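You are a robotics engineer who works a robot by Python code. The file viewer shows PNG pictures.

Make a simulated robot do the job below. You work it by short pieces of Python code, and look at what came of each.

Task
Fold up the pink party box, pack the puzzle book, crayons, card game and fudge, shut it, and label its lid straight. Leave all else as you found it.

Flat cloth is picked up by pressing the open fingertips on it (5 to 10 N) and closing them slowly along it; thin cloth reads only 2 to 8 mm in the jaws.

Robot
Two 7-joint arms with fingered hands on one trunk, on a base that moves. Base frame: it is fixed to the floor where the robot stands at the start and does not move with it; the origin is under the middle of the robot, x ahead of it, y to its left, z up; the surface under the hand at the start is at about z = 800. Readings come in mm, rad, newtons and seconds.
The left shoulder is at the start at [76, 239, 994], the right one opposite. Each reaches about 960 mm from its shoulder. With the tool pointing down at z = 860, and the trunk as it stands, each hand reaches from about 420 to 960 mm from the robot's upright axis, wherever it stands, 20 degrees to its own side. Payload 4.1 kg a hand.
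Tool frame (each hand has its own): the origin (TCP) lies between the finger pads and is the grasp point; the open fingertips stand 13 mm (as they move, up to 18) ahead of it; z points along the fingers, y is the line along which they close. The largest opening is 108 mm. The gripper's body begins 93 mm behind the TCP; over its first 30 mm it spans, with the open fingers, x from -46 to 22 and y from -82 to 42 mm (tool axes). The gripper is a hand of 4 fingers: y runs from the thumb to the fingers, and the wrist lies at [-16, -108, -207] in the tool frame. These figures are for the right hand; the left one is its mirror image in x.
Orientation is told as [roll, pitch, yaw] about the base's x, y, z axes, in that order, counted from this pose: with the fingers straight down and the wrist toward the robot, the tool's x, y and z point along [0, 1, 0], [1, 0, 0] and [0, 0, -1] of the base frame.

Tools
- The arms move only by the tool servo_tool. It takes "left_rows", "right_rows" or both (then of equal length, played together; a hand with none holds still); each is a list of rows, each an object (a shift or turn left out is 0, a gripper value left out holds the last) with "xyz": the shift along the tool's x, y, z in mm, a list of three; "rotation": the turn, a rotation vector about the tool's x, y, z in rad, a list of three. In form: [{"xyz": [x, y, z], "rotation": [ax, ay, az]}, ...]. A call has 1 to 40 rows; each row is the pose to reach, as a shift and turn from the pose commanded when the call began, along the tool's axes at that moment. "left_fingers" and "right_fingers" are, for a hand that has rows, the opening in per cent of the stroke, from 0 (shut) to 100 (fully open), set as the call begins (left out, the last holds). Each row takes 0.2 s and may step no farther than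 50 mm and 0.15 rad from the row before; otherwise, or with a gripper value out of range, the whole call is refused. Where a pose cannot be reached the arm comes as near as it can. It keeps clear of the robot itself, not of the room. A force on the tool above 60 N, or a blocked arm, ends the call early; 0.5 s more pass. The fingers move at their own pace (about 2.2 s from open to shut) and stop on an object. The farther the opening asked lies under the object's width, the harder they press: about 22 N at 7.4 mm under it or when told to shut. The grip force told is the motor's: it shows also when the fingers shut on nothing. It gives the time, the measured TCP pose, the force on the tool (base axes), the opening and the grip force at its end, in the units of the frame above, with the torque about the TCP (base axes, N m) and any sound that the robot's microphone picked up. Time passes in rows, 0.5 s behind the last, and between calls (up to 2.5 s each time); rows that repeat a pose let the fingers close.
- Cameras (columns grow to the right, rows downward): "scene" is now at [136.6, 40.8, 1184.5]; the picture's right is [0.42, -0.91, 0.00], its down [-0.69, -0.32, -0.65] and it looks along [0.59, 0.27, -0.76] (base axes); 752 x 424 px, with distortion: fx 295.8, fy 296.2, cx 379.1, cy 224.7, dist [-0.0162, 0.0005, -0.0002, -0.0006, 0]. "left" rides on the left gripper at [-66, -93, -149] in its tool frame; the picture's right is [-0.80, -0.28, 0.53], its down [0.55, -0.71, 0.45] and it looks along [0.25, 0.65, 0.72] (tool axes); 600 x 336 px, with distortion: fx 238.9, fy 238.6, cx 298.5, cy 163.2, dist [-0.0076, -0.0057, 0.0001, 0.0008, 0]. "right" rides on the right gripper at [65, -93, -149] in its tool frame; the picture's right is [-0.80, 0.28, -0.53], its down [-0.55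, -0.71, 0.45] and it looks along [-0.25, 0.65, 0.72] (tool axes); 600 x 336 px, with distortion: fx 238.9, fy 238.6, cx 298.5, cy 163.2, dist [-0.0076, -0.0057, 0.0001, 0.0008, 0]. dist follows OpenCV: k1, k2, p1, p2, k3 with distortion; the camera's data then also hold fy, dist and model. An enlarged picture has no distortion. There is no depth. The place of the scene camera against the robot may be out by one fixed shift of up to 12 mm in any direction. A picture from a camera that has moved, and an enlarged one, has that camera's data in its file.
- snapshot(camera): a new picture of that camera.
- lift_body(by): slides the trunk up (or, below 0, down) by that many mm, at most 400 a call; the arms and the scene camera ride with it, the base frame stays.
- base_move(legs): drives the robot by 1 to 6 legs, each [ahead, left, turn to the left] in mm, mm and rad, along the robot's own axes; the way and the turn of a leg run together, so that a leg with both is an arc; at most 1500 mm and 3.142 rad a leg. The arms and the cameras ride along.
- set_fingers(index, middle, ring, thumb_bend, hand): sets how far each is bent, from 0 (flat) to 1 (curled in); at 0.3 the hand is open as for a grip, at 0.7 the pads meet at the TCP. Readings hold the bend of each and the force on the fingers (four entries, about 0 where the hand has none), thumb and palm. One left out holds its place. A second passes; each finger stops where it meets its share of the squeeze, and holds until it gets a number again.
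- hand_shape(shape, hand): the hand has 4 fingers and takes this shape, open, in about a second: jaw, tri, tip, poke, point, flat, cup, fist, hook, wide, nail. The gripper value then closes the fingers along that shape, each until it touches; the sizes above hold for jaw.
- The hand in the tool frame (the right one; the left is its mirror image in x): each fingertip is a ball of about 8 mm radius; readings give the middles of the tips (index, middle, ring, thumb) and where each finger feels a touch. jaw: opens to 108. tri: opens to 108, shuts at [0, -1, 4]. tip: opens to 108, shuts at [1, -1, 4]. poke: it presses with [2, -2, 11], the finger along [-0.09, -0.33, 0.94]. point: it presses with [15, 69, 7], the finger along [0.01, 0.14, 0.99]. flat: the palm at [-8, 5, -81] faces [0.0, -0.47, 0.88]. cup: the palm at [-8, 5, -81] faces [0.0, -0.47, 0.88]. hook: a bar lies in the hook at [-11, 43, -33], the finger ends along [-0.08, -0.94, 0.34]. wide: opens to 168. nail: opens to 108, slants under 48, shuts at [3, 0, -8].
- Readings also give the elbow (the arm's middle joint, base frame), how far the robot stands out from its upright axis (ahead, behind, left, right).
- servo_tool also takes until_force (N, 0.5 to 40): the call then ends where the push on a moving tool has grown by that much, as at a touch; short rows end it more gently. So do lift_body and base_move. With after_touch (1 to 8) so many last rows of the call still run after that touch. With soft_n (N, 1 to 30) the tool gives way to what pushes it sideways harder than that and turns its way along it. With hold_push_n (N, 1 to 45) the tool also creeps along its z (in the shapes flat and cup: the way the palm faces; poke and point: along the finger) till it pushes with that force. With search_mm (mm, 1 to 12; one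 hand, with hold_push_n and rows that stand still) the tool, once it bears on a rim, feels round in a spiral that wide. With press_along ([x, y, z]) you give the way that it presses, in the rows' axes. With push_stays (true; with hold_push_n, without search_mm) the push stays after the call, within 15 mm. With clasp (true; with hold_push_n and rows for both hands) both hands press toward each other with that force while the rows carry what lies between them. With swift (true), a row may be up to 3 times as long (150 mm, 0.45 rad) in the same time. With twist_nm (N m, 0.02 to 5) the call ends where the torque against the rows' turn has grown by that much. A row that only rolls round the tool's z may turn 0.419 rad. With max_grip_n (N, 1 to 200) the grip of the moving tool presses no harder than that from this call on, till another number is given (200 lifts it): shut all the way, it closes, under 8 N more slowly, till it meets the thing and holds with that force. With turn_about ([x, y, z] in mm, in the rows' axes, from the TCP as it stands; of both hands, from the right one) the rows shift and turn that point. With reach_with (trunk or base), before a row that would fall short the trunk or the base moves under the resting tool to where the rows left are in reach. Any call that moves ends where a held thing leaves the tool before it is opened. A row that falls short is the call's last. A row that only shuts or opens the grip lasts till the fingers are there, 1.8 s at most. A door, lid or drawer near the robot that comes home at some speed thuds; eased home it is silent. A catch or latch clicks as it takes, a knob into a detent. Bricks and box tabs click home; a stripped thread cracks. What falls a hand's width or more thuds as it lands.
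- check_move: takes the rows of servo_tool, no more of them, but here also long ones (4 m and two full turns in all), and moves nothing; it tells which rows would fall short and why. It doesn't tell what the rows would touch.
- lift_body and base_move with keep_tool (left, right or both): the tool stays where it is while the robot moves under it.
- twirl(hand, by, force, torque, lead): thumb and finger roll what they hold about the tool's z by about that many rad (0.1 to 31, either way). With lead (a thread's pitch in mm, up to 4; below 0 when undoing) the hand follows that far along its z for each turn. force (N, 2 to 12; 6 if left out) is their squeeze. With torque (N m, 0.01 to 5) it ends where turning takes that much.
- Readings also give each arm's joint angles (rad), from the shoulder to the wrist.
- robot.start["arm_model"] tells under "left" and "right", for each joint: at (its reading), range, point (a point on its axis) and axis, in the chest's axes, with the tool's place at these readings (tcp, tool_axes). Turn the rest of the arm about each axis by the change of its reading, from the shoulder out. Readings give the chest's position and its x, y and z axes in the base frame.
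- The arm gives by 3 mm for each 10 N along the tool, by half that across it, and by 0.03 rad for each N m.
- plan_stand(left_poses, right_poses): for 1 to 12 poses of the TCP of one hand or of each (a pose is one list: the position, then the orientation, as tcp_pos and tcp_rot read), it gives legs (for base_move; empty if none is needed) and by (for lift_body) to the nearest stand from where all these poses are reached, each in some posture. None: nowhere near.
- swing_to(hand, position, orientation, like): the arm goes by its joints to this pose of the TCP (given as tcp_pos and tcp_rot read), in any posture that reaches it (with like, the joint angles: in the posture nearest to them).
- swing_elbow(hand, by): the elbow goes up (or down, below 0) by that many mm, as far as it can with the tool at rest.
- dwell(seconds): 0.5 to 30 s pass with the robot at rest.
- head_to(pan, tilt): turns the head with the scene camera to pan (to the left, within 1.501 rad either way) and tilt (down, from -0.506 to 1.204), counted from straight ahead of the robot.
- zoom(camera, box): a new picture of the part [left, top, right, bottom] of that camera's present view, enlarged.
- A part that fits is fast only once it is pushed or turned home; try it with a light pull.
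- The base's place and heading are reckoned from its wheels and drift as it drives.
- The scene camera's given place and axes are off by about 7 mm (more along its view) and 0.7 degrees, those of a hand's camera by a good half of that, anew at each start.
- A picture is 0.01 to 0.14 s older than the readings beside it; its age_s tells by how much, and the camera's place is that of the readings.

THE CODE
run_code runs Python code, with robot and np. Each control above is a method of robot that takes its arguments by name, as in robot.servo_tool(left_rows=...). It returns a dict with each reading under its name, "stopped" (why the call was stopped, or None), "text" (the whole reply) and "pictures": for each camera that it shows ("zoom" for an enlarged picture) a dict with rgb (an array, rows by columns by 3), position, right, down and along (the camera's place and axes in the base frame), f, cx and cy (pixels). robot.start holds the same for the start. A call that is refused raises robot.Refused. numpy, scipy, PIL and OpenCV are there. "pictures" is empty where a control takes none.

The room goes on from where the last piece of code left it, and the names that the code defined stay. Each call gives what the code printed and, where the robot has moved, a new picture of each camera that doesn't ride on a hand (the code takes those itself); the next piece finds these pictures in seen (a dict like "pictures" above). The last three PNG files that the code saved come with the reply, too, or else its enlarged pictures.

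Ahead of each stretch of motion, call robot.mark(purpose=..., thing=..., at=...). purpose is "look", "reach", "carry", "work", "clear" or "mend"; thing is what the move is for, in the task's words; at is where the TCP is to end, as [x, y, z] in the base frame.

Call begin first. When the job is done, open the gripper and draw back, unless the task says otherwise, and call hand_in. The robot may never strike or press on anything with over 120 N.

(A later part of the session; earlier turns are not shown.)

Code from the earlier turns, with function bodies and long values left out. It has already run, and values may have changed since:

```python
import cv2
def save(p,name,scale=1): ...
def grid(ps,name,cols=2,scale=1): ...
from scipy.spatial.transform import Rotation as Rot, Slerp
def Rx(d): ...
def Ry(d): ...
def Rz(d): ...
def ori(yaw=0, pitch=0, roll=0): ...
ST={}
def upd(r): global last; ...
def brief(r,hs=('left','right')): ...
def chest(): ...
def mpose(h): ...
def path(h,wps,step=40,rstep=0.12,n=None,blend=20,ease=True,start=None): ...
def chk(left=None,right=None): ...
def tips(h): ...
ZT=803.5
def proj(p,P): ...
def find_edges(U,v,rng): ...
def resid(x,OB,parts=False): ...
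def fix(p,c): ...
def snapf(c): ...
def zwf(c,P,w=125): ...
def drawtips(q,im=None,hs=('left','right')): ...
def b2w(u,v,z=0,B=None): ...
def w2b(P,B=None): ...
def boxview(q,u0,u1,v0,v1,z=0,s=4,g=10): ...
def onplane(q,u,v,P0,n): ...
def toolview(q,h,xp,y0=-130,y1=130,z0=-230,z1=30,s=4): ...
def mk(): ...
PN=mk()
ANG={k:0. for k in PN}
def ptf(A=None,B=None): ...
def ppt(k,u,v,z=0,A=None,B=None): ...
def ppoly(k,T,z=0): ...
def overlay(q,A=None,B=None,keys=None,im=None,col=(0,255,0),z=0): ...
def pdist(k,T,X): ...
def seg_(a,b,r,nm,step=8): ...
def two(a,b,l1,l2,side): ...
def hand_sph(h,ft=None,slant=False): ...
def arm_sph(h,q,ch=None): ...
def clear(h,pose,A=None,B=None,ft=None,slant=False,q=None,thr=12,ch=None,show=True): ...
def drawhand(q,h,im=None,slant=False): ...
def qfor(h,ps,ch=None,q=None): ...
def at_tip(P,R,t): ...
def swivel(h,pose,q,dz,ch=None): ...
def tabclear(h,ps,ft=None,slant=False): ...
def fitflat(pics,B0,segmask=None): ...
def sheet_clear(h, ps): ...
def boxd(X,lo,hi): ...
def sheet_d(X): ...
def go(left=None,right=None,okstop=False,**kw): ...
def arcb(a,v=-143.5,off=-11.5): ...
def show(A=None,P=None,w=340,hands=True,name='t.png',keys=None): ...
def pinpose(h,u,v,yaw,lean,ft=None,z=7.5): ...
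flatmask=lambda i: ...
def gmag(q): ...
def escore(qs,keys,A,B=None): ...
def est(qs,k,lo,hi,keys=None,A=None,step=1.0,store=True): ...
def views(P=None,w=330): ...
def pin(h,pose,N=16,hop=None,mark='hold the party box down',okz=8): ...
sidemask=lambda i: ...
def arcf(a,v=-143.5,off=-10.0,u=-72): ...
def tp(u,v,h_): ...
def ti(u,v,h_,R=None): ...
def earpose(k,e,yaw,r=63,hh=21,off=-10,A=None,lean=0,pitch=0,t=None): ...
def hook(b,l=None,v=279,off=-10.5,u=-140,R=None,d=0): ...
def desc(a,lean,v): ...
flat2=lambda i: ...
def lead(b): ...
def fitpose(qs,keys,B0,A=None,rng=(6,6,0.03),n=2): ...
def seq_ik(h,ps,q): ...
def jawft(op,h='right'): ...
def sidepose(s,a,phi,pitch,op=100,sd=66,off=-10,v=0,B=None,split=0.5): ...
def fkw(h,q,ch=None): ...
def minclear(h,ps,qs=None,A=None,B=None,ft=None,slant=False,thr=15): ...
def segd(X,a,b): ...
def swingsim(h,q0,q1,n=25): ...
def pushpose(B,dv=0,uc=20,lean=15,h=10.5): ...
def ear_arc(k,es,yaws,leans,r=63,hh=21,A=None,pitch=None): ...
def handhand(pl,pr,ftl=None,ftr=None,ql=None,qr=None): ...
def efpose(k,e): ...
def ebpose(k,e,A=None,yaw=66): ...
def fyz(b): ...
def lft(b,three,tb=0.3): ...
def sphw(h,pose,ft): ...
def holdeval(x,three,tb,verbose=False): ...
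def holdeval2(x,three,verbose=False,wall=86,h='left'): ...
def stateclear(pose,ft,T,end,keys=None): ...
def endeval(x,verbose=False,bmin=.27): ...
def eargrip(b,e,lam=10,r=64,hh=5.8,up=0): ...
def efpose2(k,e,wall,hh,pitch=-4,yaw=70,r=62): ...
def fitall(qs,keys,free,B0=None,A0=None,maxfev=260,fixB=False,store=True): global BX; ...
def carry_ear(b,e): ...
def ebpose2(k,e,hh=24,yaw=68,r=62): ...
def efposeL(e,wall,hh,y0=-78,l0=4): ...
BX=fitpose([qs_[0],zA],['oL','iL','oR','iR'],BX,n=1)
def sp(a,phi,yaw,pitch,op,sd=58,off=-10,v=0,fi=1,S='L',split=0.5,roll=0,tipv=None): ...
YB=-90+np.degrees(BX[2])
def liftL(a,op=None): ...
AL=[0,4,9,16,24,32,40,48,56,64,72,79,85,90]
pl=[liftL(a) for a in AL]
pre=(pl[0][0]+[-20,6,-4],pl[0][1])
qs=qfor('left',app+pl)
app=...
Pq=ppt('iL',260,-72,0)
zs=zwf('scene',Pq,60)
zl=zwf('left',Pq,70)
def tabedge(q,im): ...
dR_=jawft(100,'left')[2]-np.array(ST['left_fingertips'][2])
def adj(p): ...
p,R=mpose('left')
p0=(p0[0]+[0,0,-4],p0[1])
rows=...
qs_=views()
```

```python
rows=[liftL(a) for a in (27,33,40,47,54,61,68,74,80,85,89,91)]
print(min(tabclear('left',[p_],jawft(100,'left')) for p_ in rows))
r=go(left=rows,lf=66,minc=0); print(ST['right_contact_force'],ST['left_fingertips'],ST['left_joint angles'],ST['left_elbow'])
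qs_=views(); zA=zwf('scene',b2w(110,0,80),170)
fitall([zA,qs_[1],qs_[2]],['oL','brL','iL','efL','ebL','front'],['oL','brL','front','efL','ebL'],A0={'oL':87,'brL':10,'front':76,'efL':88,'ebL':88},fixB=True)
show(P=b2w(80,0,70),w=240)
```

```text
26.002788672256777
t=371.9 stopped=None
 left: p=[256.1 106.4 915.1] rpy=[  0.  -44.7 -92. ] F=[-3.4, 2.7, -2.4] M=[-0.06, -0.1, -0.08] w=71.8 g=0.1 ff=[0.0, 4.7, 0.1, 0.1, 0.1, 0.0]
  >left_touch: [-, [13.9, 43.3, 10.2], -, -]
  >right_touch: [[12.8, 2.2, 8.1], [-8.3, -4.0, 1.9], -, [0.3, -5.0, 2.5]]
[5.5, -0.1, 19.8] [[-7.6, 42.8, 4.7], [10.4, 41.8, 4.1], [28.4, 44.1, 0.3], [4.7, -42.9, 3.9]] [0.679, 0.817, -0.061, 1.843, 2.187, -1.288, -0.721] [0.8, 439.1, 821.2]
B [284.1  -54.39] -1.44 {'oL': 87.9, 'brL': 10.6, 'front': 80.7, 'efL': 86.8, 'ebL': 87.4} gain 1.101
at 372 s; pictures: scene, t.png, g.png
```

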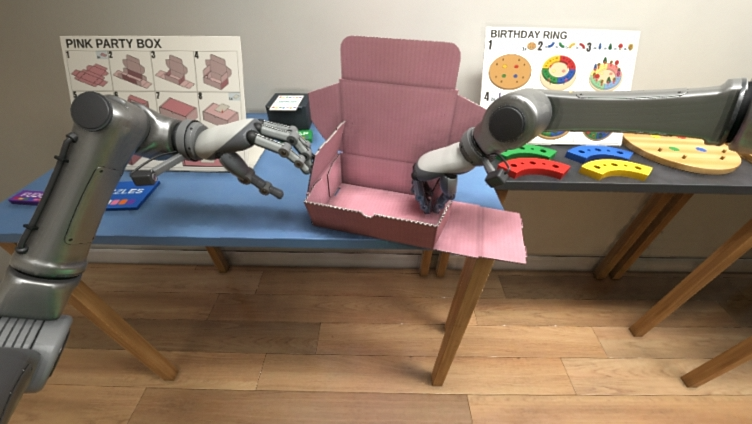

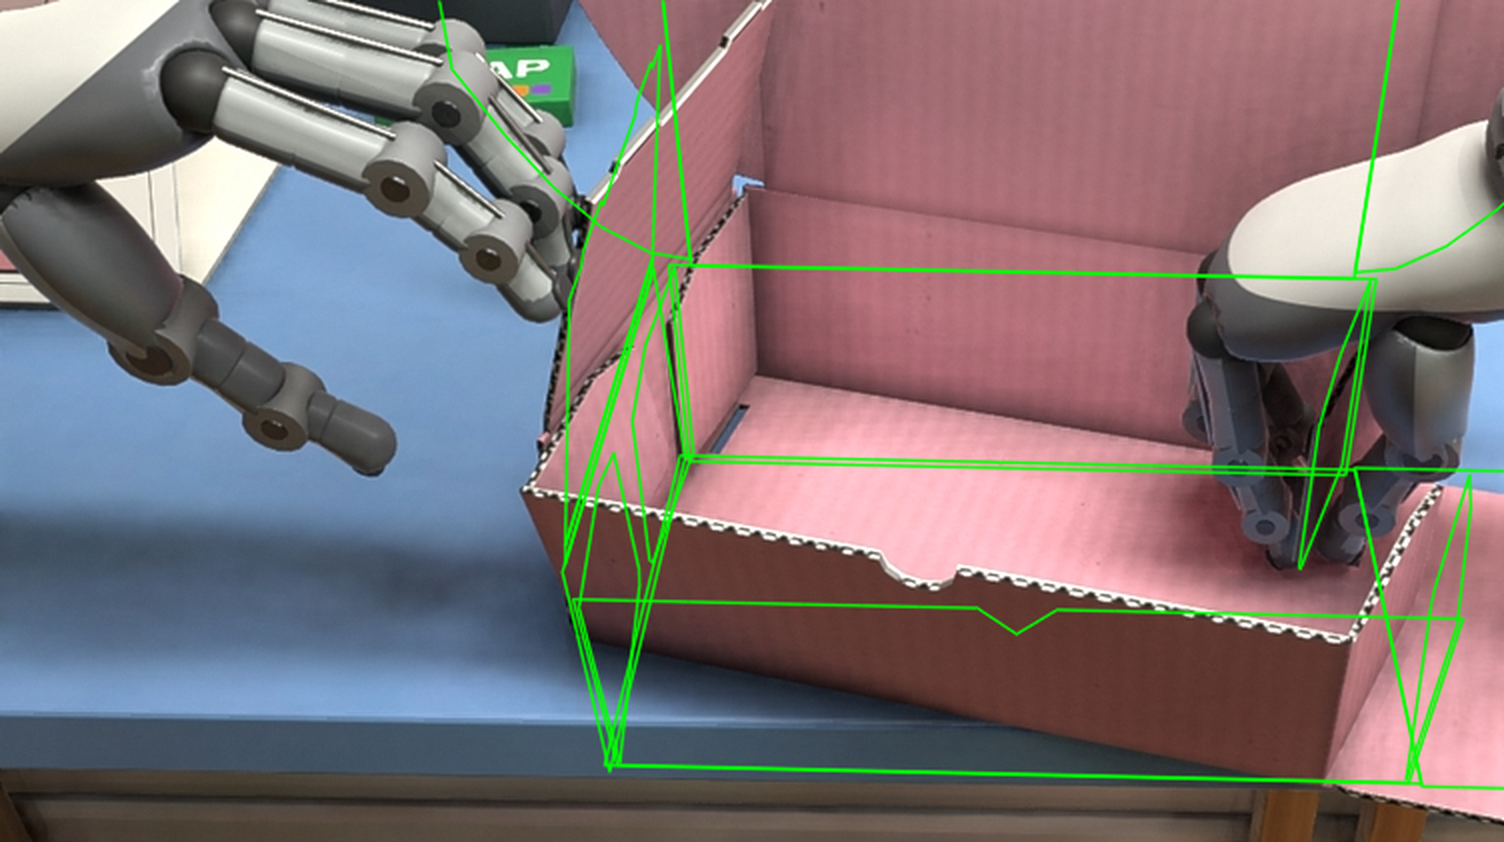

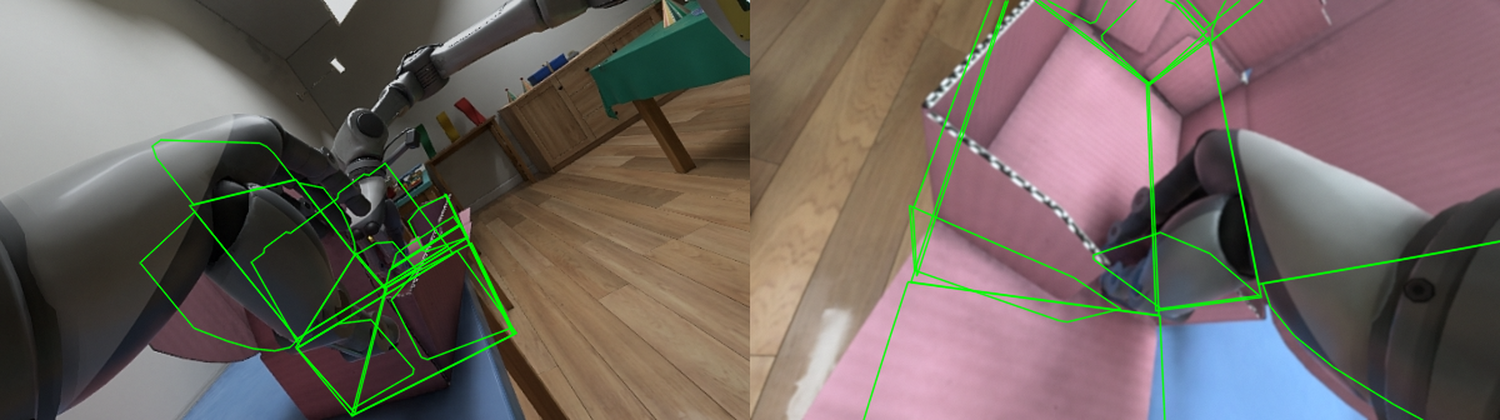

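```python
zA=zwf('scene',b2w(40,20,60),260); zB=zwf('scene',tips('left')[1],70); qL=snapf('left'); qR=snapf('right'); zL=zwf('left',tips('left')[1],100)
save(zA['rgb'],'t.png',2); grid([drawtips(zB,None,['left']),drawtips(zL,None,['left'])],'g.png',scale=1.1)
print(tips('left').round(1),tips('right').round(1),ST['right_tcp_pos'],np.degrees(ST['right_tcp_rot']),ST['right_finger forces'])
```

```text
[[247.3  73.  941.9]
 [265.3  73.5 941.6]
 [283.4  73.9 945.9]
 [261.8 134.  882.2]] [[ 301.5 -144.5  812.7]
 [ 318.5 -153.6  817.8]
 [ 332.7 -160.1  823.4]
 [ 303.7 -160.4  815. ]] [308.1, -151.1, 818.1] [-9.17  0.69 67.38] [37.0, 1.9, 0.1, 0.1, 23.1, 0.0]
at 372 s; pictures: t.png, g.png
```

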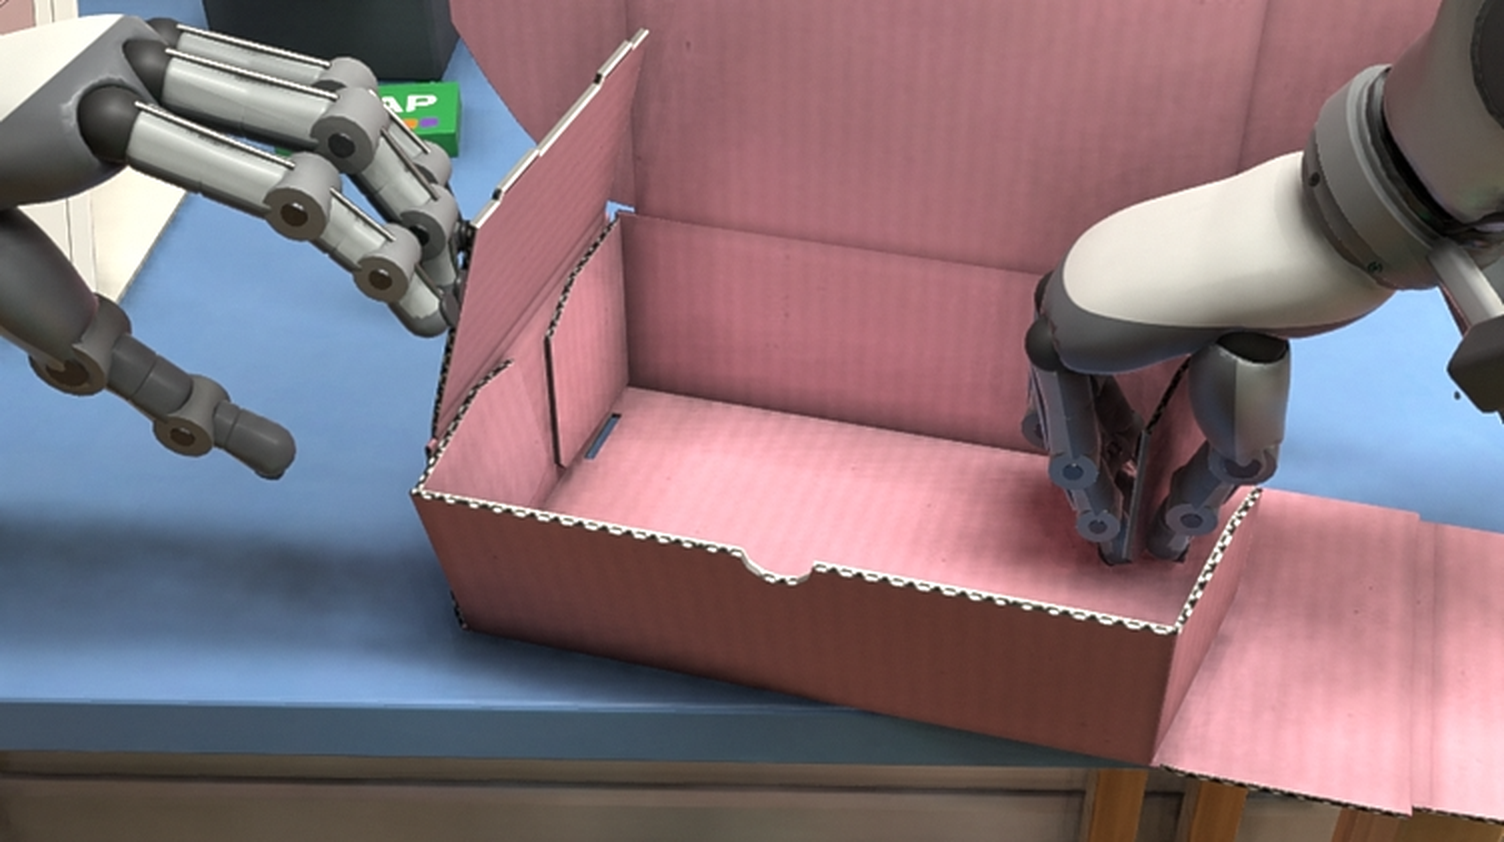

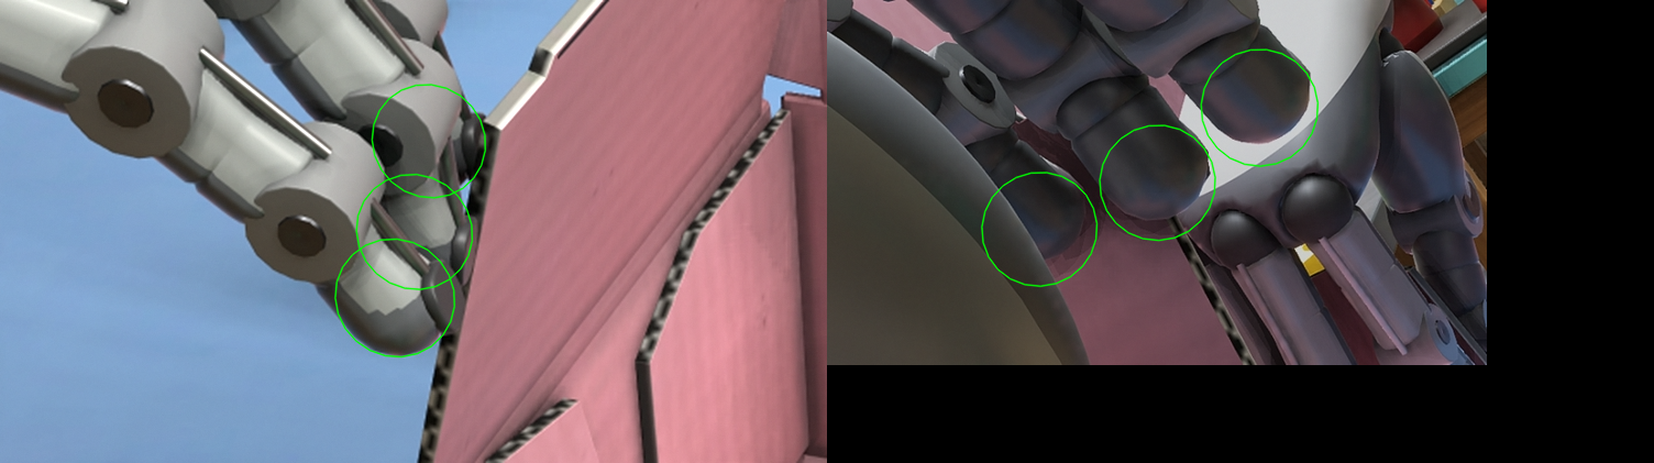

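```python
ANG['tiltR']=0.0
def ptf(A=None,B=None):
    A=ANG if A is None else {**ANG,**A}; cx,cy,th=BX if B is None else B
    T={}
    for k,(par,hp,ax,poly) in PN.items():
        if par is None:
            R=Rz(np.degrees(th)); t=np.array([cx,cy,ZT-1.5])
            if A.get('base'):
                Rl=Ry(A['base']); h=np.array([76.7,0,0]); t=t+R@(h-Rl@h); R=R@Rl
            if A.get('tiltR'): # >0: left side lifts about the right crease; <0: right side lifts about the left crease
                Rl=Rx(A['tiltR']); h=np.array([0,-120.6*np.sign(A['tiltR']),0]); t=t+R@(h-Rl@h); R=R@Rl
            T[k]=(R,t); continue
        Rp,tp=T[par]; h=np.array([hp[1],hp[0],0.]); Rl=Rot.from_rotvec(np.array(ax)*np.radians(A[k])).as_matrix()
        T[k]=(Rp@Rl,tp+Rp@(h-Rl@h))
    return T
from scipy.optimize import least_squares
def pnp(obs,free,B0=None,A0=None,store=True,reg=0.02):
    global BX
    B0=np.array(BX if B0 is None else B0,float); a0=np.array([(A0 or {}).get(k,ANG[k]) for k in free],float)
    def f(y):
        A=dict(zip(free,y[3:])); B=[y[0],y[1],np.radians(y[2])]; T=ptf(A,B); e=[]
        for q,(k,u,v,z),uv in obs: e+=list(proj(q,T[k][0]@np.array([v,u,z])+T[k][1])[0]-np.array(uv))
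        return np.r_[e,reg*(y[3:]-a0)]
    s=least_squares(f,np.r_[B0[:2],np.degrees(B0[2]),a0]); y=s.x; print(y[:3].round(1),{k:round(float(v),1) for k,v in zip(free,y[3:])},'res',np.abs(s.fun[:2*len(obs)]).max().round(1))
    if store: BX=np.array([y[0],y[1],np.radians(y[2])]); ANG.update({k:float(v) for k,v in zip(free,y[3:])})
H=lambda x,y:(x/2,y/2)
obs=[(zA,('front',117.3,-153.6,-1.5),H(413,495)),(zA,('front',-117.3,-153.6,-1.5),H(1178,635)),(zA,('front',-117.3,-76.7,-1.5),H(1156,765)),(zA,('front',117.3,-76.7,-1.5),H(466,628)),
(zA,('base',115.8,75.2,1.5),H(628,386)),(zA,('back',117.3,153.6,1.5),H(619,213)),(zA,('oR',-197.7,77.8,1.5),H(1419,513)),(zA,('oR',-197.7,-77.8,1.5),H(1411,808)),
(zA,('iL',279.3,71,1.5),H(648,34)),(zA,('iL',279.3,-71,1.5),H(478,231)),(zA,('oL',197.7,-77.8,0),H(430,447)),(zA,('ebL',189.6,136,1.5),H(552,341)),(zA,('efL',189.6,-136,1.5),H(512,362))]
pnp(obs,['tiltR','front','back','oL','brL','oR','ebL','efL'],B0=[305,-57,-0.24],A0={'tiltR':1,'oL':80,'brL':10,'front':76,'back':85})
fitall([zA,qL,qR],['base','oL','brL','iL','efL','ebL','front','back','oR','iR','efR','lid','dL'],['tiltR','oL','brL','front','back','lid','efL','ebL','oR'],maxfev=500)
save(overlay(zA,z=1.5),'t.png',2); grid([overlay(qL,z=1.5),overlay(qR,z=1.5)],'g.png',scale=1.25)
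Ri,ti=ptf()['iL']; print([((t-ti)@Ri).round(1) for t in tips('left')]); print([w2b(t).round(1) for t in tips('right')])
```

```text
[310.5 -51.8 -15.1] {'tiltR': 0.0, 'front': 75.2, 'back': 85.7, 'oL': 89.7, 'brL': 17.5, 'oR': 0.6, 'ebL': 89.9, 'efL': 89.5} res 2.9
B [311.09 -51.53] -15.16 {'tiltR': -0.1, 'oL': 89.6, 'brL': 17.5, 'front': 75.3, 'back': 85.5, 'lid': 2.4, 'efL': 89.8, 'ebL': 89.4, 'oR': 1.7} gain 1.028
[array([-94.1, 262.9,  -1.4]), array([-76.8, 261.1,  -6.3]), array([-59.5, 263.7, -12.5]), array([-96.1, 187.5, -43.9])]
[array([-92.3,  15. ,   9.2]), array([-96.6,  33.9,  14.3]), array([-99.1,  49.3,  19.9]), array([-107. ,   21.3,   11.5])]
at 372 s; pictures: t.png, g.png
```

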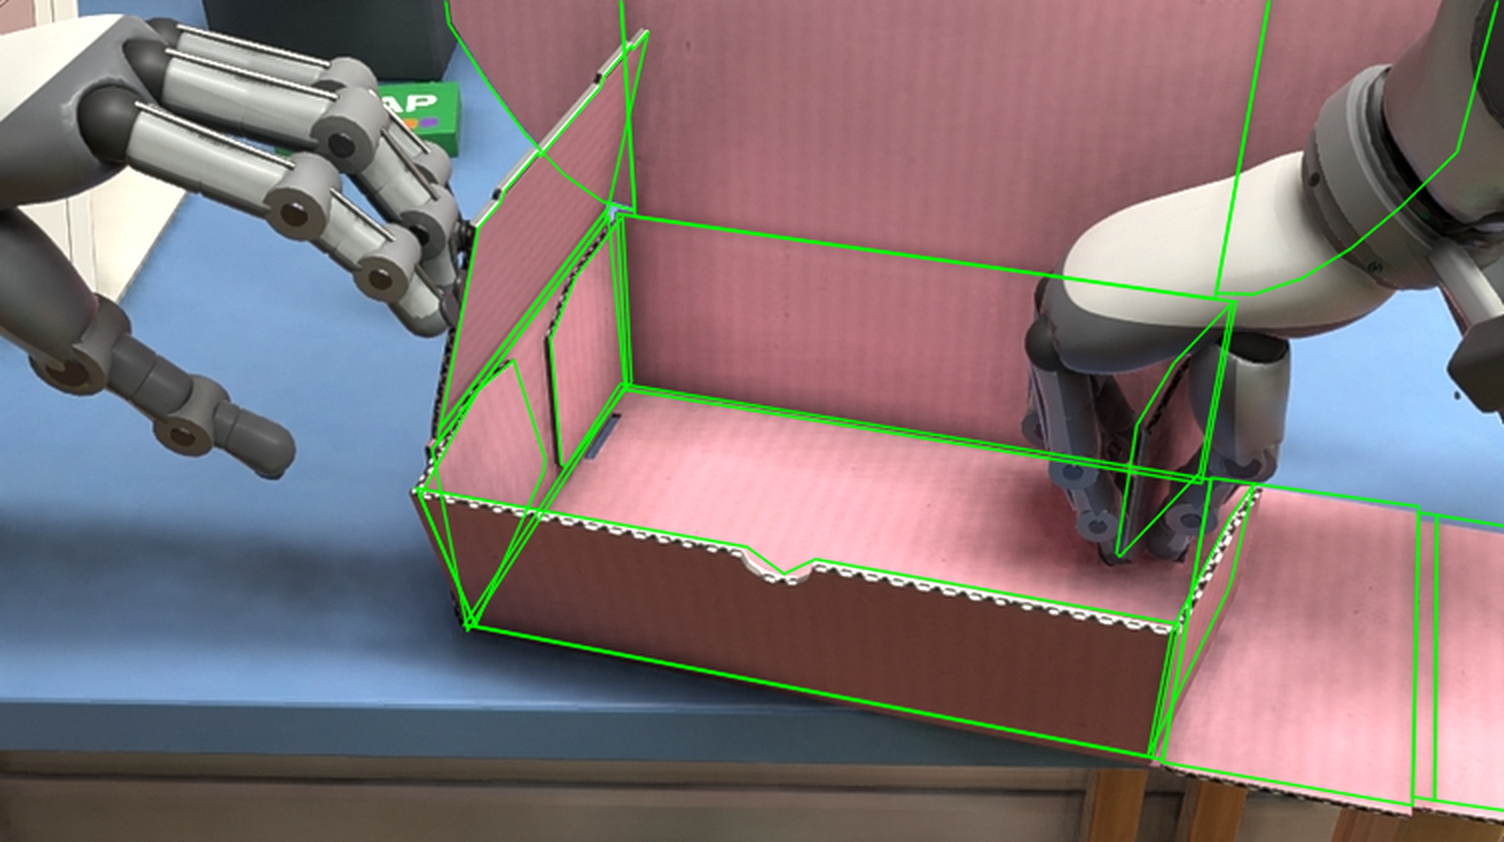

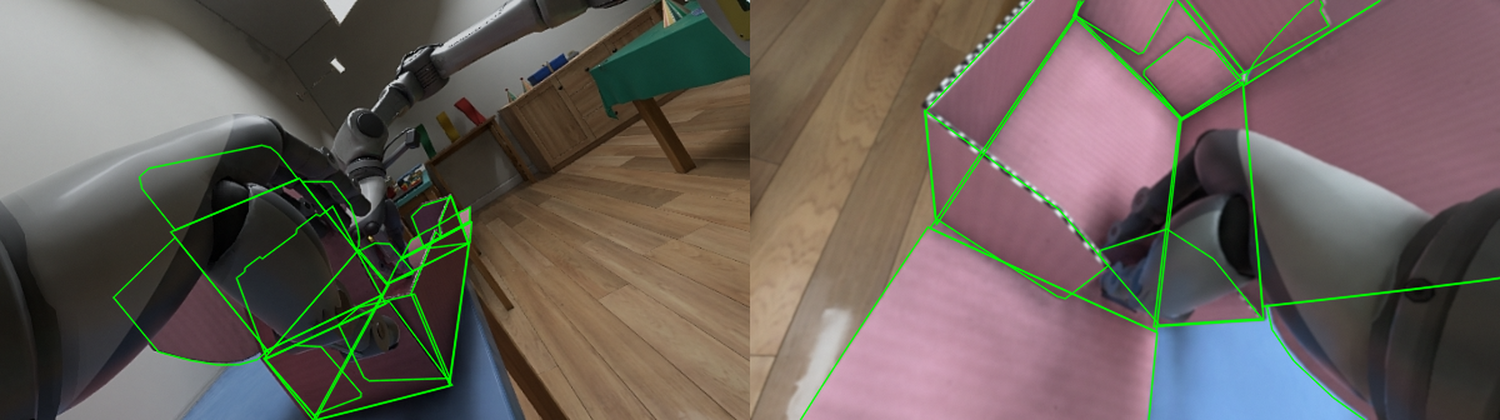

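```python
ANG['tiltR']=0; ANG['oR']=0
YB=-90+np.degrees(BX[2]); ftL=np.array(ST['left_fingertips'])
def rollL(phi,yaw,pitch,v,fi=1,sd=58,off=-10.5,a=90,ft=None,split=.5):
    return sp(a,phi,yaw,pitch,0,sd=sd,off=off,v=v,tipv=(ftL if ft is None else ft)[fi],split=split)
A1=[rollL(16,-100,-45,-60,2,59,-12),rollL(15,-108,-45,-61,2,59,-11.5),rollL(15,-114,-45,-61,2,59,-11),rollL(15,-119,-45,-58,2,59,-10.5),rollL(16,-119,-45,-44,2,59),rollL(18,-118,-45,-26,2,59),rollL(21,-114,-44,-8,2,59),rollL(26,-109,-43,5,2,59,-11.5)]
A2=[rollL(ph,YB,pt,-8) for ph,pt in((34,-42),(44,-40),(54,-38),(63,-36),(70,-35))]
qs=qfor('left',A1+A2); print(round(min(k[3] for k in qs),2),round(max(k[1] for k in qs),3),qs[3][0],qs[-1][0],sheet_clear('left',A1+A2))
for p_,ph in zip(A1+A2,[16,15,15,15,16,18,21,26,34,44,54,63,70]):
    A={'oL':90,'brL':ph/2,'iL':ph/2}; Ri,ti=ptf(A)['iL']; print(ph,[((p_[0]+p_[1]@t-ti)@Ri).round(0)[[0,2]] for t in ftL[:3]],w2b(p_[0]+p_[1]@ftL[3]).round(),clear('left',p_,A=A,thr=6,show=False)[:4])
```

```text
0.1 0.001 [ 0.97  0.67 -0.15  1.29  2.39 -1.85 -0.98] [ 1.    0.65 -0.26  1.42  2.12 -1.58 -0.91] 70.36535023410855
16 [array([-96.,  -6.]), array([-78.,  -8.]), array([-60., -12.])] [172. -89.  78.] [(0.4, 'iL', 'middle_tip'), (2.2, 'iL', 'ring_tip')]
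15 [array([-97., -10.]), array([-79., -10.]), array([-61., -12.])] [176. -82.  78.] [(1.7, 'iL', 'ring_tip'), (2.7, 'iL', 'middle_tip')]
15 [array([-97., -13.]), array([-79., -12.]), array([-61., -11.])] [177. -75.  78.] [(1.2, 'iL', 'ring_tip'), (3.8, 'iL', 'middle_tip')]
15 [array([-93., -16.]), array([-76., -13.]), array([-58., -11.])] [178. -67.  78.] [(0.7, 'iL', 'ring_tip'), (3.3, 'iL', 'middle_tip')]
16 [array([-79., -16.]), array([-62., -12.]), array([-44., -11.])] [176. -53.  78.] [(0.7, 'iL', 'ring_tip'), (2.7, 'iL', 'middle_tip')]
18 [array([-62., -15.]), array([-44., -12.]), array([-26., -11.])] [174. -36.  77.] [(0.7, 'iL', 'ring_tip'), (2.2, 'iL', 'middle_tip'), (5.0, 'iL', 'index_tip')]
21 [array([-44., -12.]), array([-26., -11.]), array([ -8., -11.])] [171. -22.  78.] [(0.7, 'iL', 'ring_tip'), (0.8, 'iL', 'middle_tip'), (2.5, 'iL', 'index_tip')]
26 [array([-31., -10.]), array([-13., -10.]), array([  5., -11.])] [166. -15.  78.] [(0.1, 'iL', 'middle_tip'), (0.2, 'iL', 'index_tip'), (1.7, 'iL', 'ring_tip')]
34 [array([-26., -10.]), array([ -8., -11.]), array([ 10., -14.])] [158. -14.  79.] [(-0.1, 'iL', 'index_tip'), (0.7, 'iL', 'middle_tip'), (3.8, 'iL', 'ring_tip')]
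44 [array([-26., -10.]), array([ -8., -11.]), array([ 10., -14.])] [150. -14.  76.] [(-0.0, 'iL', 'index_tip'), (0.7, 'iL', 'middle_tip'), (4.2, 'iL', 'ring_tip')]
54 [array([-26., -10.]), array([ -8., -11.]), array([ 10., -14.])] [144. -14.  72.] [(0.1, 'iL', 'index_tip'), (0.7, 'iL', 'middle_tip'), (4.6, 'iL', 'ring_tip')]
63 [array([-26., -10.]), array([ -8., -11.]), array([ 10., -15.])] [139. -14.  67.] [(0.3, 'iL', 'index_tip'), (0.7, 'iL', 'middle_tip'), (4.8, 'iL', 'ring_tip')]
70 [array([-26., -10.]), array([ -8., -11.]), array([ 10., -15.])] [135. -14.  62.] [(0.4, 'iL', 'index_tip'), (0.7, 'iL', 'middle_tip'), (4.8, 'oL', 'thumb_tip'), (5.0, 'iL', 'ring_tip')]
at 372 s; pictures: none, as the robot has not moved
```

```python
robot.mark(purpose='mend',thing='free the fingernail from the side flap and move to its middle',at=list(map(float,A1[-1][0])))
r=go(left=A1); print(ST['right_contact_force'],ST['right_finger forces'])
zA=zwf('scene',b2w(40,20,60),260); qL=snapf('left'); qR=snapf('right')
Bold=BX.copy(); fitall([zA,qR],['base','oL','brL','iL','efL','ebL','front','back','oR','iR','efR'],['oL','brL','iL','front'],A0={'brL':14,'iL':14},maxfev=300)
Ri,ti=ptf()['iL']; print([((t-ti)@Ri).round(1) for t in tips('left')])
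save(overlay(zA,z=1.5),'t.png',2)
```

```text
t=374.0 stopped=None
 left: p=[326.7  87.6 913.2] rpy=[   0.1  -43.4 -109. ] F=[-3.8, 4.7, -0.4] M=[-0.11, -0.09, -0.15] w=70.2 g=0.1 ff=[0.1, 7.1, 0.1, 0.1, 0.1, 0.0]
  >left_touch: [-, [15.6, 41.7, 8.9], -, -]
  >right_touch: [[11.4, 3.3, 7.8], [-8.4, -6.5, 0.3], -, [-1.4, -7.2, 3.5]]
[5.9, -2.3, 21.5] [42.0, 0.6, 0.0, 0.1, 29.6, 0.0]
B [313.5  -52.24] -15.89 {'oL': 91.1, 'brL': 14.4, 'iL': 10.3, 'front': 78.9} gain 1.097
[array([-35. , 258.4, -11.5]), array([-16.9, 254.5, -13.5]), array([  1. , 262. , -13.5]), array([-19.3, 178.9, -42. ])]
at 374 s; pictures: scene, t.png
```

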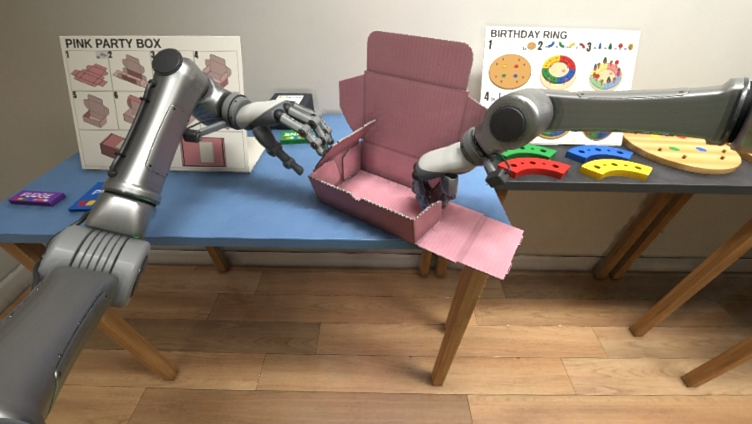

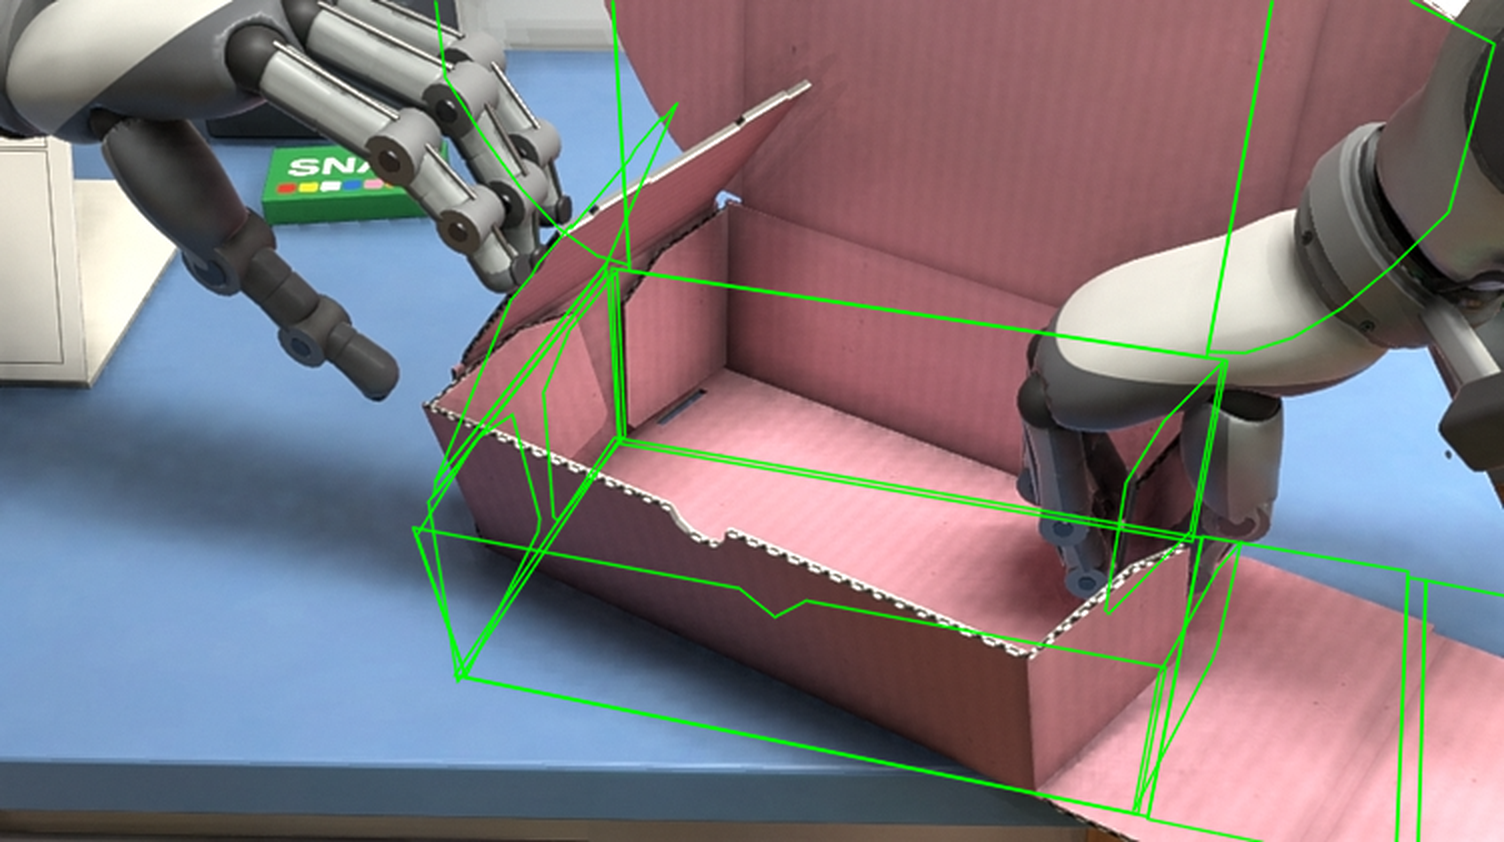

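```python
obs=[(zA,('front',117.3,-153.6,-1.5),H(424,406)),(zA,('front',-117.3,-153.6,-1.5),H(1030,660)),(zA,('front',-117.3,-76.7,-1.5),H(1034,795)),(zA,('front',117.3,-76.7,-1.5),H(480,541)),
(zA,('base',115.8,75.2,1.5),H(727,367)),(zA,('back',117.3,153.6,1.5),H(728,207)),(zA,('oR',-197.7,77.8,1.5),H(1435,628)),
(zA,('iL',279.3,71,1.5),H(811,85)),(zA,('iL',279.3,-71,1.5),H(566,236)),(zA,('oL',197.7,-77.8,0),H(454,373)),(zA,('efL',189.6,-136,1.5),H(577,317))]
pnp(obs,['tiltR','front','back','oL','brL','efL'],B0=[340,-70,-0.55],A0={'tiltR':1,'oL':89,'brL':12,'front':76,'back':85})
zR=zwf('right',tips('right')[0],110); zS=zwf('scene',tips('right')[1]+[0,0,25],80)
fitall([zA,qL,qR],['base','oL','brL','iL','efL','ebL','front','back','oR','iR','efR','lid','dL'],['tiltR','oL','brL','iL','front','back','lid','efL','ebL','efR'],maxfev=600)
est([zR,zS,zA],'ebR',85,125)
Ri,ti=ptf()['iL']; print([((t-ti)@Ri).round(1) for t in tips('left')]); print([w2b(t).round(1) for t in tips('right')],ST['right_moment'],ST['right_fingertips'],ST['right_tcp_pos'])
Re,te=ptf()['ebR']; print([((t-te)@Re+[-76.7,117.3,0]).round(1) for t in tips('right')])
zB=zwf('scene',tips('left')[1],70); zL=zwf('left',tips('left')[1],100)
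save(overlay(zA,z=1.5),'t.png',2); grid([zB['rgb'],zL['rgb'],overlay(zS,z=1.5,keys=['ebR','efR']),overlay(zR,z=1.5,keys=['ebR','efR'])],'g.png',scale=1.0)
```

```text
[345.5 -57.  -33.3] {'tiltR': 0.3, 'front': 75.7, 'back': 86.4, 'oL': 90.4, 'brL': 28.0, 'efL': 93.8} res 4.2
B [346.98 -57.11] -33.27 {'tiltR': -0.0, 'oL': 89.4, 'brL': 28.1, 'iL': 12.2, 'front': 75.5, 'back': 85.7, 'lid': 0.5, 'efL': 93.7, 'ebL': 90.9, 'efR': 76.8} gain 1.124
ebR 117.25 peak/median 1.31
[array([-95.2, 274. ,  -0.9]), array([-79. , 266.4,  -5.9]), array([-60.9, 270.2, -12. ]), array([-98.8, 188.3, -13. ])]
[array([-97.2,  12.2,   7.7]), array([-98.5,  31.8,  14.1]), array([-95.6,  47.1,  20. ]), array([-111.8,   25. ,   11.7])] [0.26, 0.06, -0.5] [[9.8, 5.1, 4.6], [-10.0, 0.2, 1.4], [-26.3, 0.3, -1.9], [-0.6, -11.6, 2.5]] [310.1, -153.2, 817.4]
[array([  4.2, -67. , -11.9]), array([ 12. , -49.4,  -4.4]), array([ 19. , -37.7,   5. ]), array([  9.1, -49.3, -19.2])]
at 374 s; pictures: t.png, g.png
```

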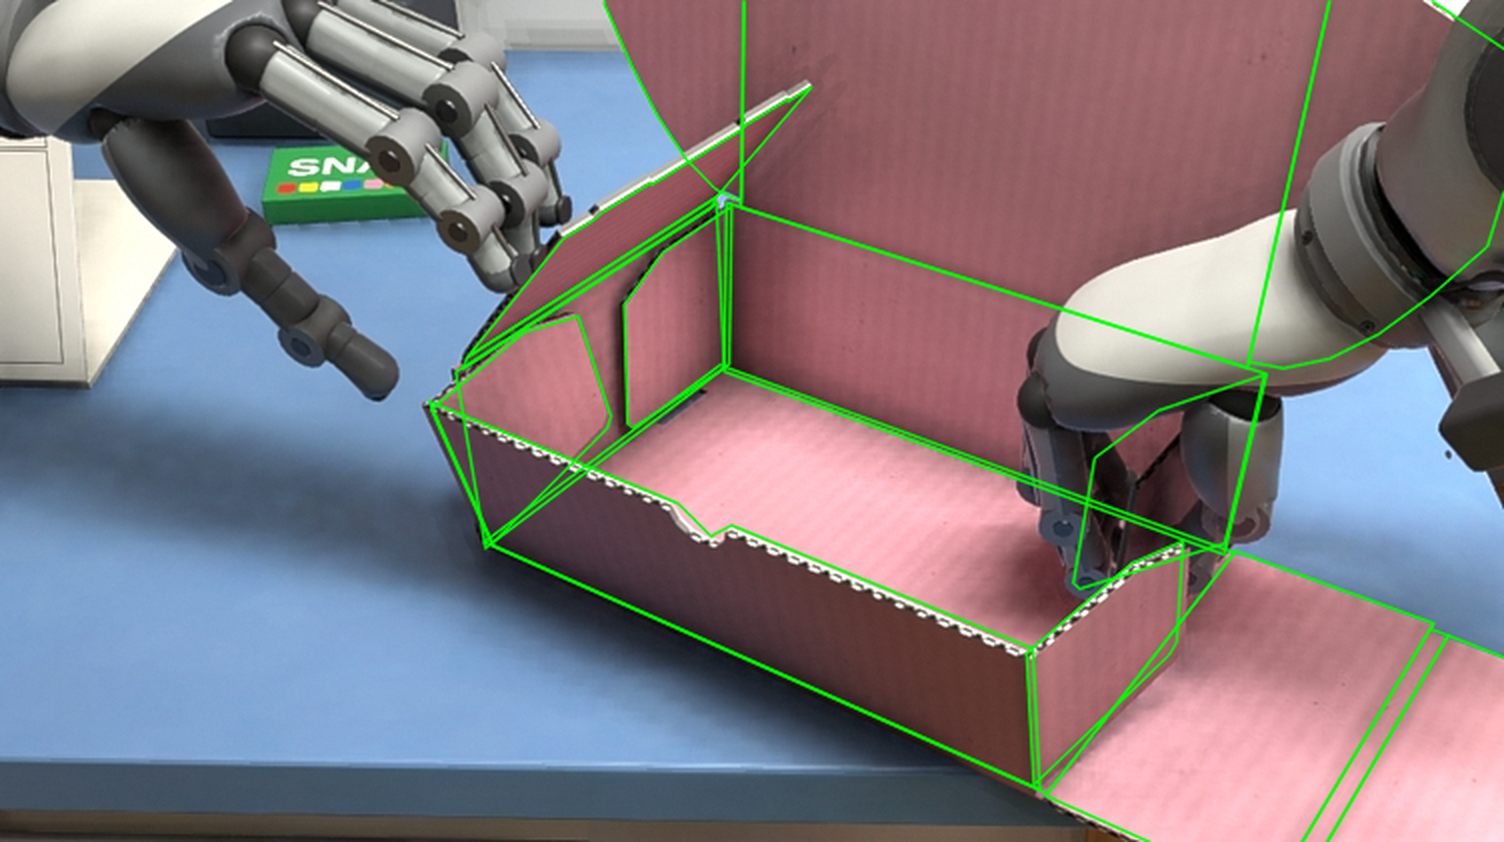

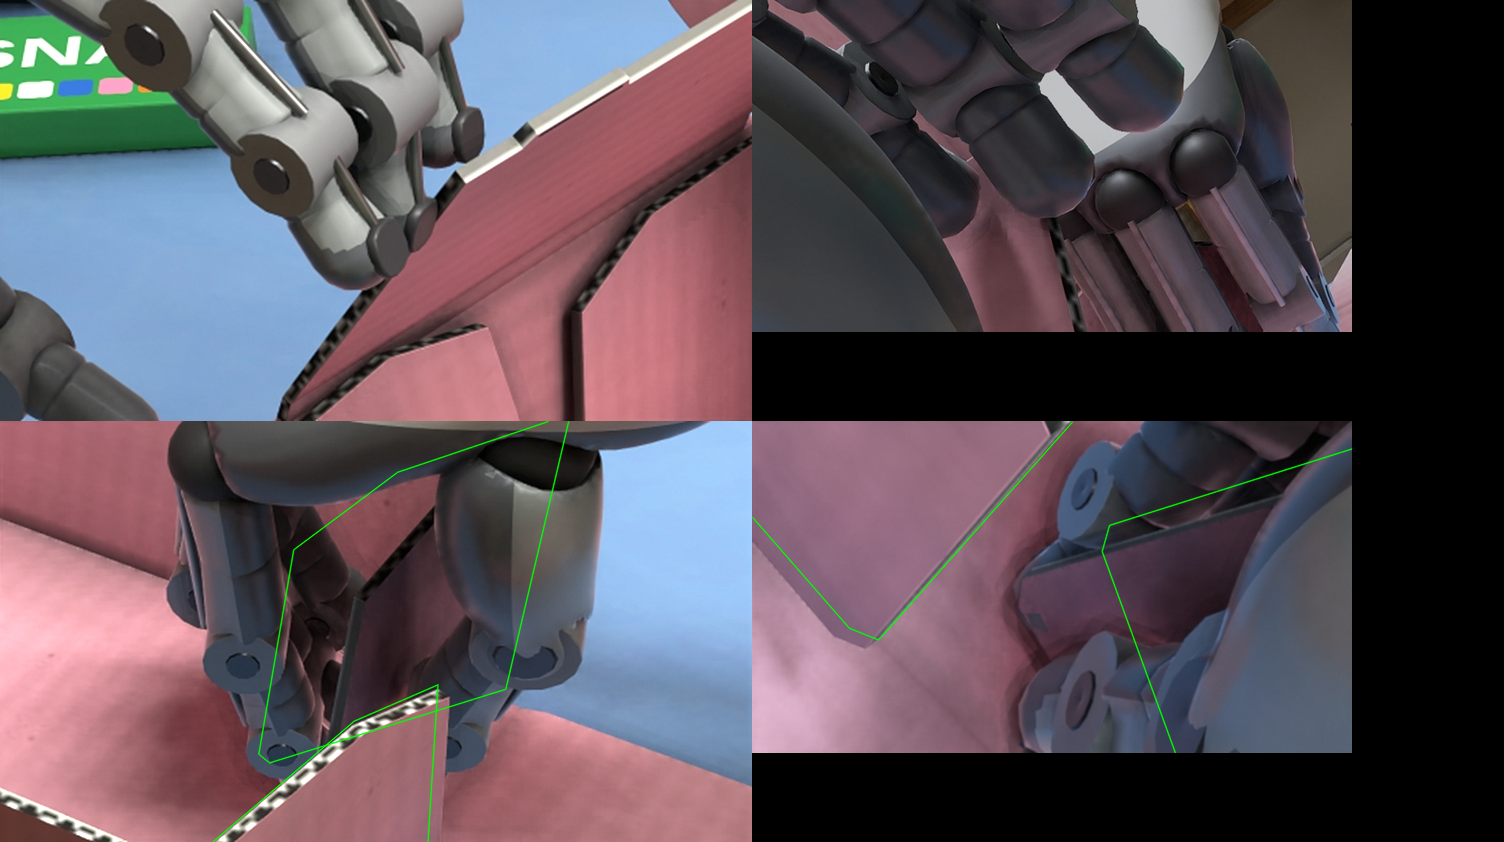

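```python
ANG['ebR']=102; ANG['tiltR']=0
YB=-90+np.degrees(BX[2]); print(YB,ST['left_joint angles'],ST['left_fingertips'],w2b(tips('left')[3]))
for yaw in (YB,YB+8,YB+14):
    ps=[rollL(40,-109,-43,-50,2,62),rollL(50,yaw,-40,-36,1,60),rollL(70,yaw,-35,-36),rollL(95,yaw,-28,-36),rollL(120,yaw,-14,-36,ft=jawft(52,'left')),rollL(150,yaw,0,-36,ft=jawft(30,'left'),sd=52),rollL(180,yaw,3,-36,ft=jawft(9,'left'),sd=48)]
    qs=qfor('left',path('left',ps)); print(round(yaw),round(min(k[3] for k in qs),2),round(max(k[1] for k in qs),3),qs[len(qs)//2][0],qs[-1][0],qs[-1][2].round(),round(sheet_clear('left',path('left',ps))))
    o=clear('left',ps[-1],A={'brL':90,'iL':90,'front':86},ft=jawft(9,'left'),q=qs[-1][0],thr=12)
chk(left=path('left',[rollL(40,-109,-43,-50,2,62),rollL(50,YB,-40,-36,1,60),rollL(95,YB,-28,-36),rollL(180,YB,3,-36,ft=jawft(9,'left'),sd=48)]))
```

```text
-123.27145226761337 [1.012, 0.632, -0.155, 1.253, 2.225, -1.714, -0.972] [[-7.6, 42.8, 4.7], [10.3, 37.8, 3.6], [28.4, 44.1, 0.3], [4.7, -42.9, 3.9]] [138.66 -98.82  77.41]
-123 0.0 0.008 [ 1.48  0.63 -1.04  0.8   2.51 -1.77 -1.49] [ 1.56  0.71 -1.25  1.13  2.24 -1.55 -1.39] [ 137.  298. 1053.] 19
    [(-1.0, 'oL', 'thumb_tip'), (-0.4, 'oL', 'thumb'), (0.2, 'efL', 'ring_tip'), (0.9, 'iL', 'index_tip'), (1.0, 'iL', 'middle_tip'), (1.2, 'efL', 'middle_tip'), (1.3, 'iL', 'ring_tip'), (1.8, 'brL', 'thumb'), (2.3, 'efL', 'index_tip')]
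-115 0.08 0.001 [ 1.2   0.55 -0.41  1.17  1.92 -1.82 -1.09] [ 1.24  0.57 -0.57  1.26  1.71 -1.83 -1.07] [135. 291. 936.] 36
    [(-2.7, 'oL', 'thumb_tip'), (-2.3, 'efL', 'ring_tip'), (-2.1, 'oL', 'thumb'), (-1.2, 'iL', 'ring_tip'), (0.3, 'brL', 'thumb'), (1.0, 'iL', 'middle_tip'), (1.2, 'efL', 'middle_tip'), (2.8, 'efL', 'thumb_tip'), (3.6, 'iL', 'index_tip')]
-109 0.21 0.0 [ 1.14  0.59 -0.39  1.28  1.93 -1.72 -0.98] [ 1.22  0.6  -0.58  1.32  1.71 -1.76 -0.96] [130. 304. 932.] 60
    [(-4.3, 'oL', 'thumb_tip'), (-4.1, 'efL', 'ring_tip'), (-3.7, 'oL', 'thumb'), (-3.1, 'iL', 'ring_tip'), (-1.2, 'brL', 'thumb'), (1.0, 'iL', 'middle_tip'), (1.1, 'efL', 'thumb_tip'), (1.2, 'efL', 'middle_tip'), (2.1, 'efL', 'thumb')]
every row is in reach
left fingertips at the last pose, as now bent (base frame): [[343.0, 35.0, 828.0], [360.0, 27.0, 829.0], [373.0, 14.0, 833.0], [401.0, 100.0, 835.0]]
at 374 s; pictures: scene
```

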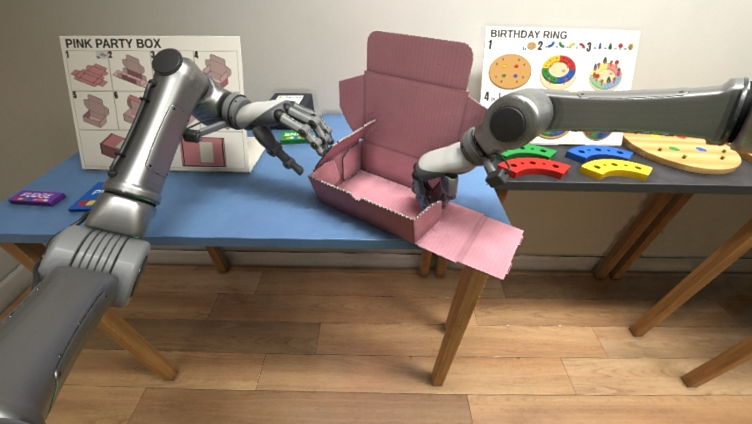

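```python
ftL=np.array(ST['left_fingertips']); p,R=mpose('left'); ring=p+R@ftL[2]; Ri,ti=ptf()['iL']
tgt=at_tip(ring+Ri@[-3.5,-3,2.5],Rz(-6)@R,ftL[2])
robot.mark(purpose='mend',thing='free the fingernail from the side flap',at=list(map(float,tgt[0])))
r=go(left=path('left',[tgt],n=2,ease=False))
r=upd(robot.set_fingers(index=0.88,middle=0.88,hand='left')); brief(r,['left']); print(ST['left_fingertips'])
zA=zwf('scene',b2w(40,20,60),260); zB=zwf('scene',tips('left')[2],70); zL=zwf('left',tips('left')[2],100); qR=snapf('right')
save(overlay(zA,z=1.5),'t.png',1.5); grid([zB['rgb'],zL['rgb']],'g.png',scale=1.1)
```

```text
t=375.1 stopped=None
 left: p=[330.   90.  909.5] rpy=[   0.1  -43.5 -114.7] F=[-1.1, 1.6, 1.9] M=[-0.06, 0.02, 0.0] w=74.9 g=0.1 ff=[0.1, 1.7, 0.0, 0.0, 0.0, 0.0]
  >left_touch: [-, [17.2, 48.9, 9.0], -, -]
  >right_touch: [[12.1, 3.2, 8.4], [-8.7, -6.7, 0.2], -, [-0.6, -6.6, 3.6]]
t=376.4 stopped=None
 left: p=[329.8  90.  909.1] rpy=[  -0.1  -43.5 -114.5] F=[0.5, 1.7, 2.2] M=[-0.06, 0.01, 0.04] w=29.0 g=0.8 ff=[0.1, 0.0, 1.7, 0.1, 0.0, 0.0]
  >left_mean force: [0.3, 1.34, 1.02]
  >left_touch: [-, -, [23.4, 46.8, 7.4], -]
  >right_mean force: [5.12, -1.74, 21.35]
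  >right_touch: [[12.6, 2.7, 8.2], [-8.2, -6.2, 0.1], -, [-0.5, -7.4, 2.8]]
[[-7.0, -0.2, -4.3], [9.4, 6.4, -7.3], [28.4, 44.1, 0.3], [4.7, -42.9, 3.9]]
at 376 s; pictures: scene, t.png, g.png
```

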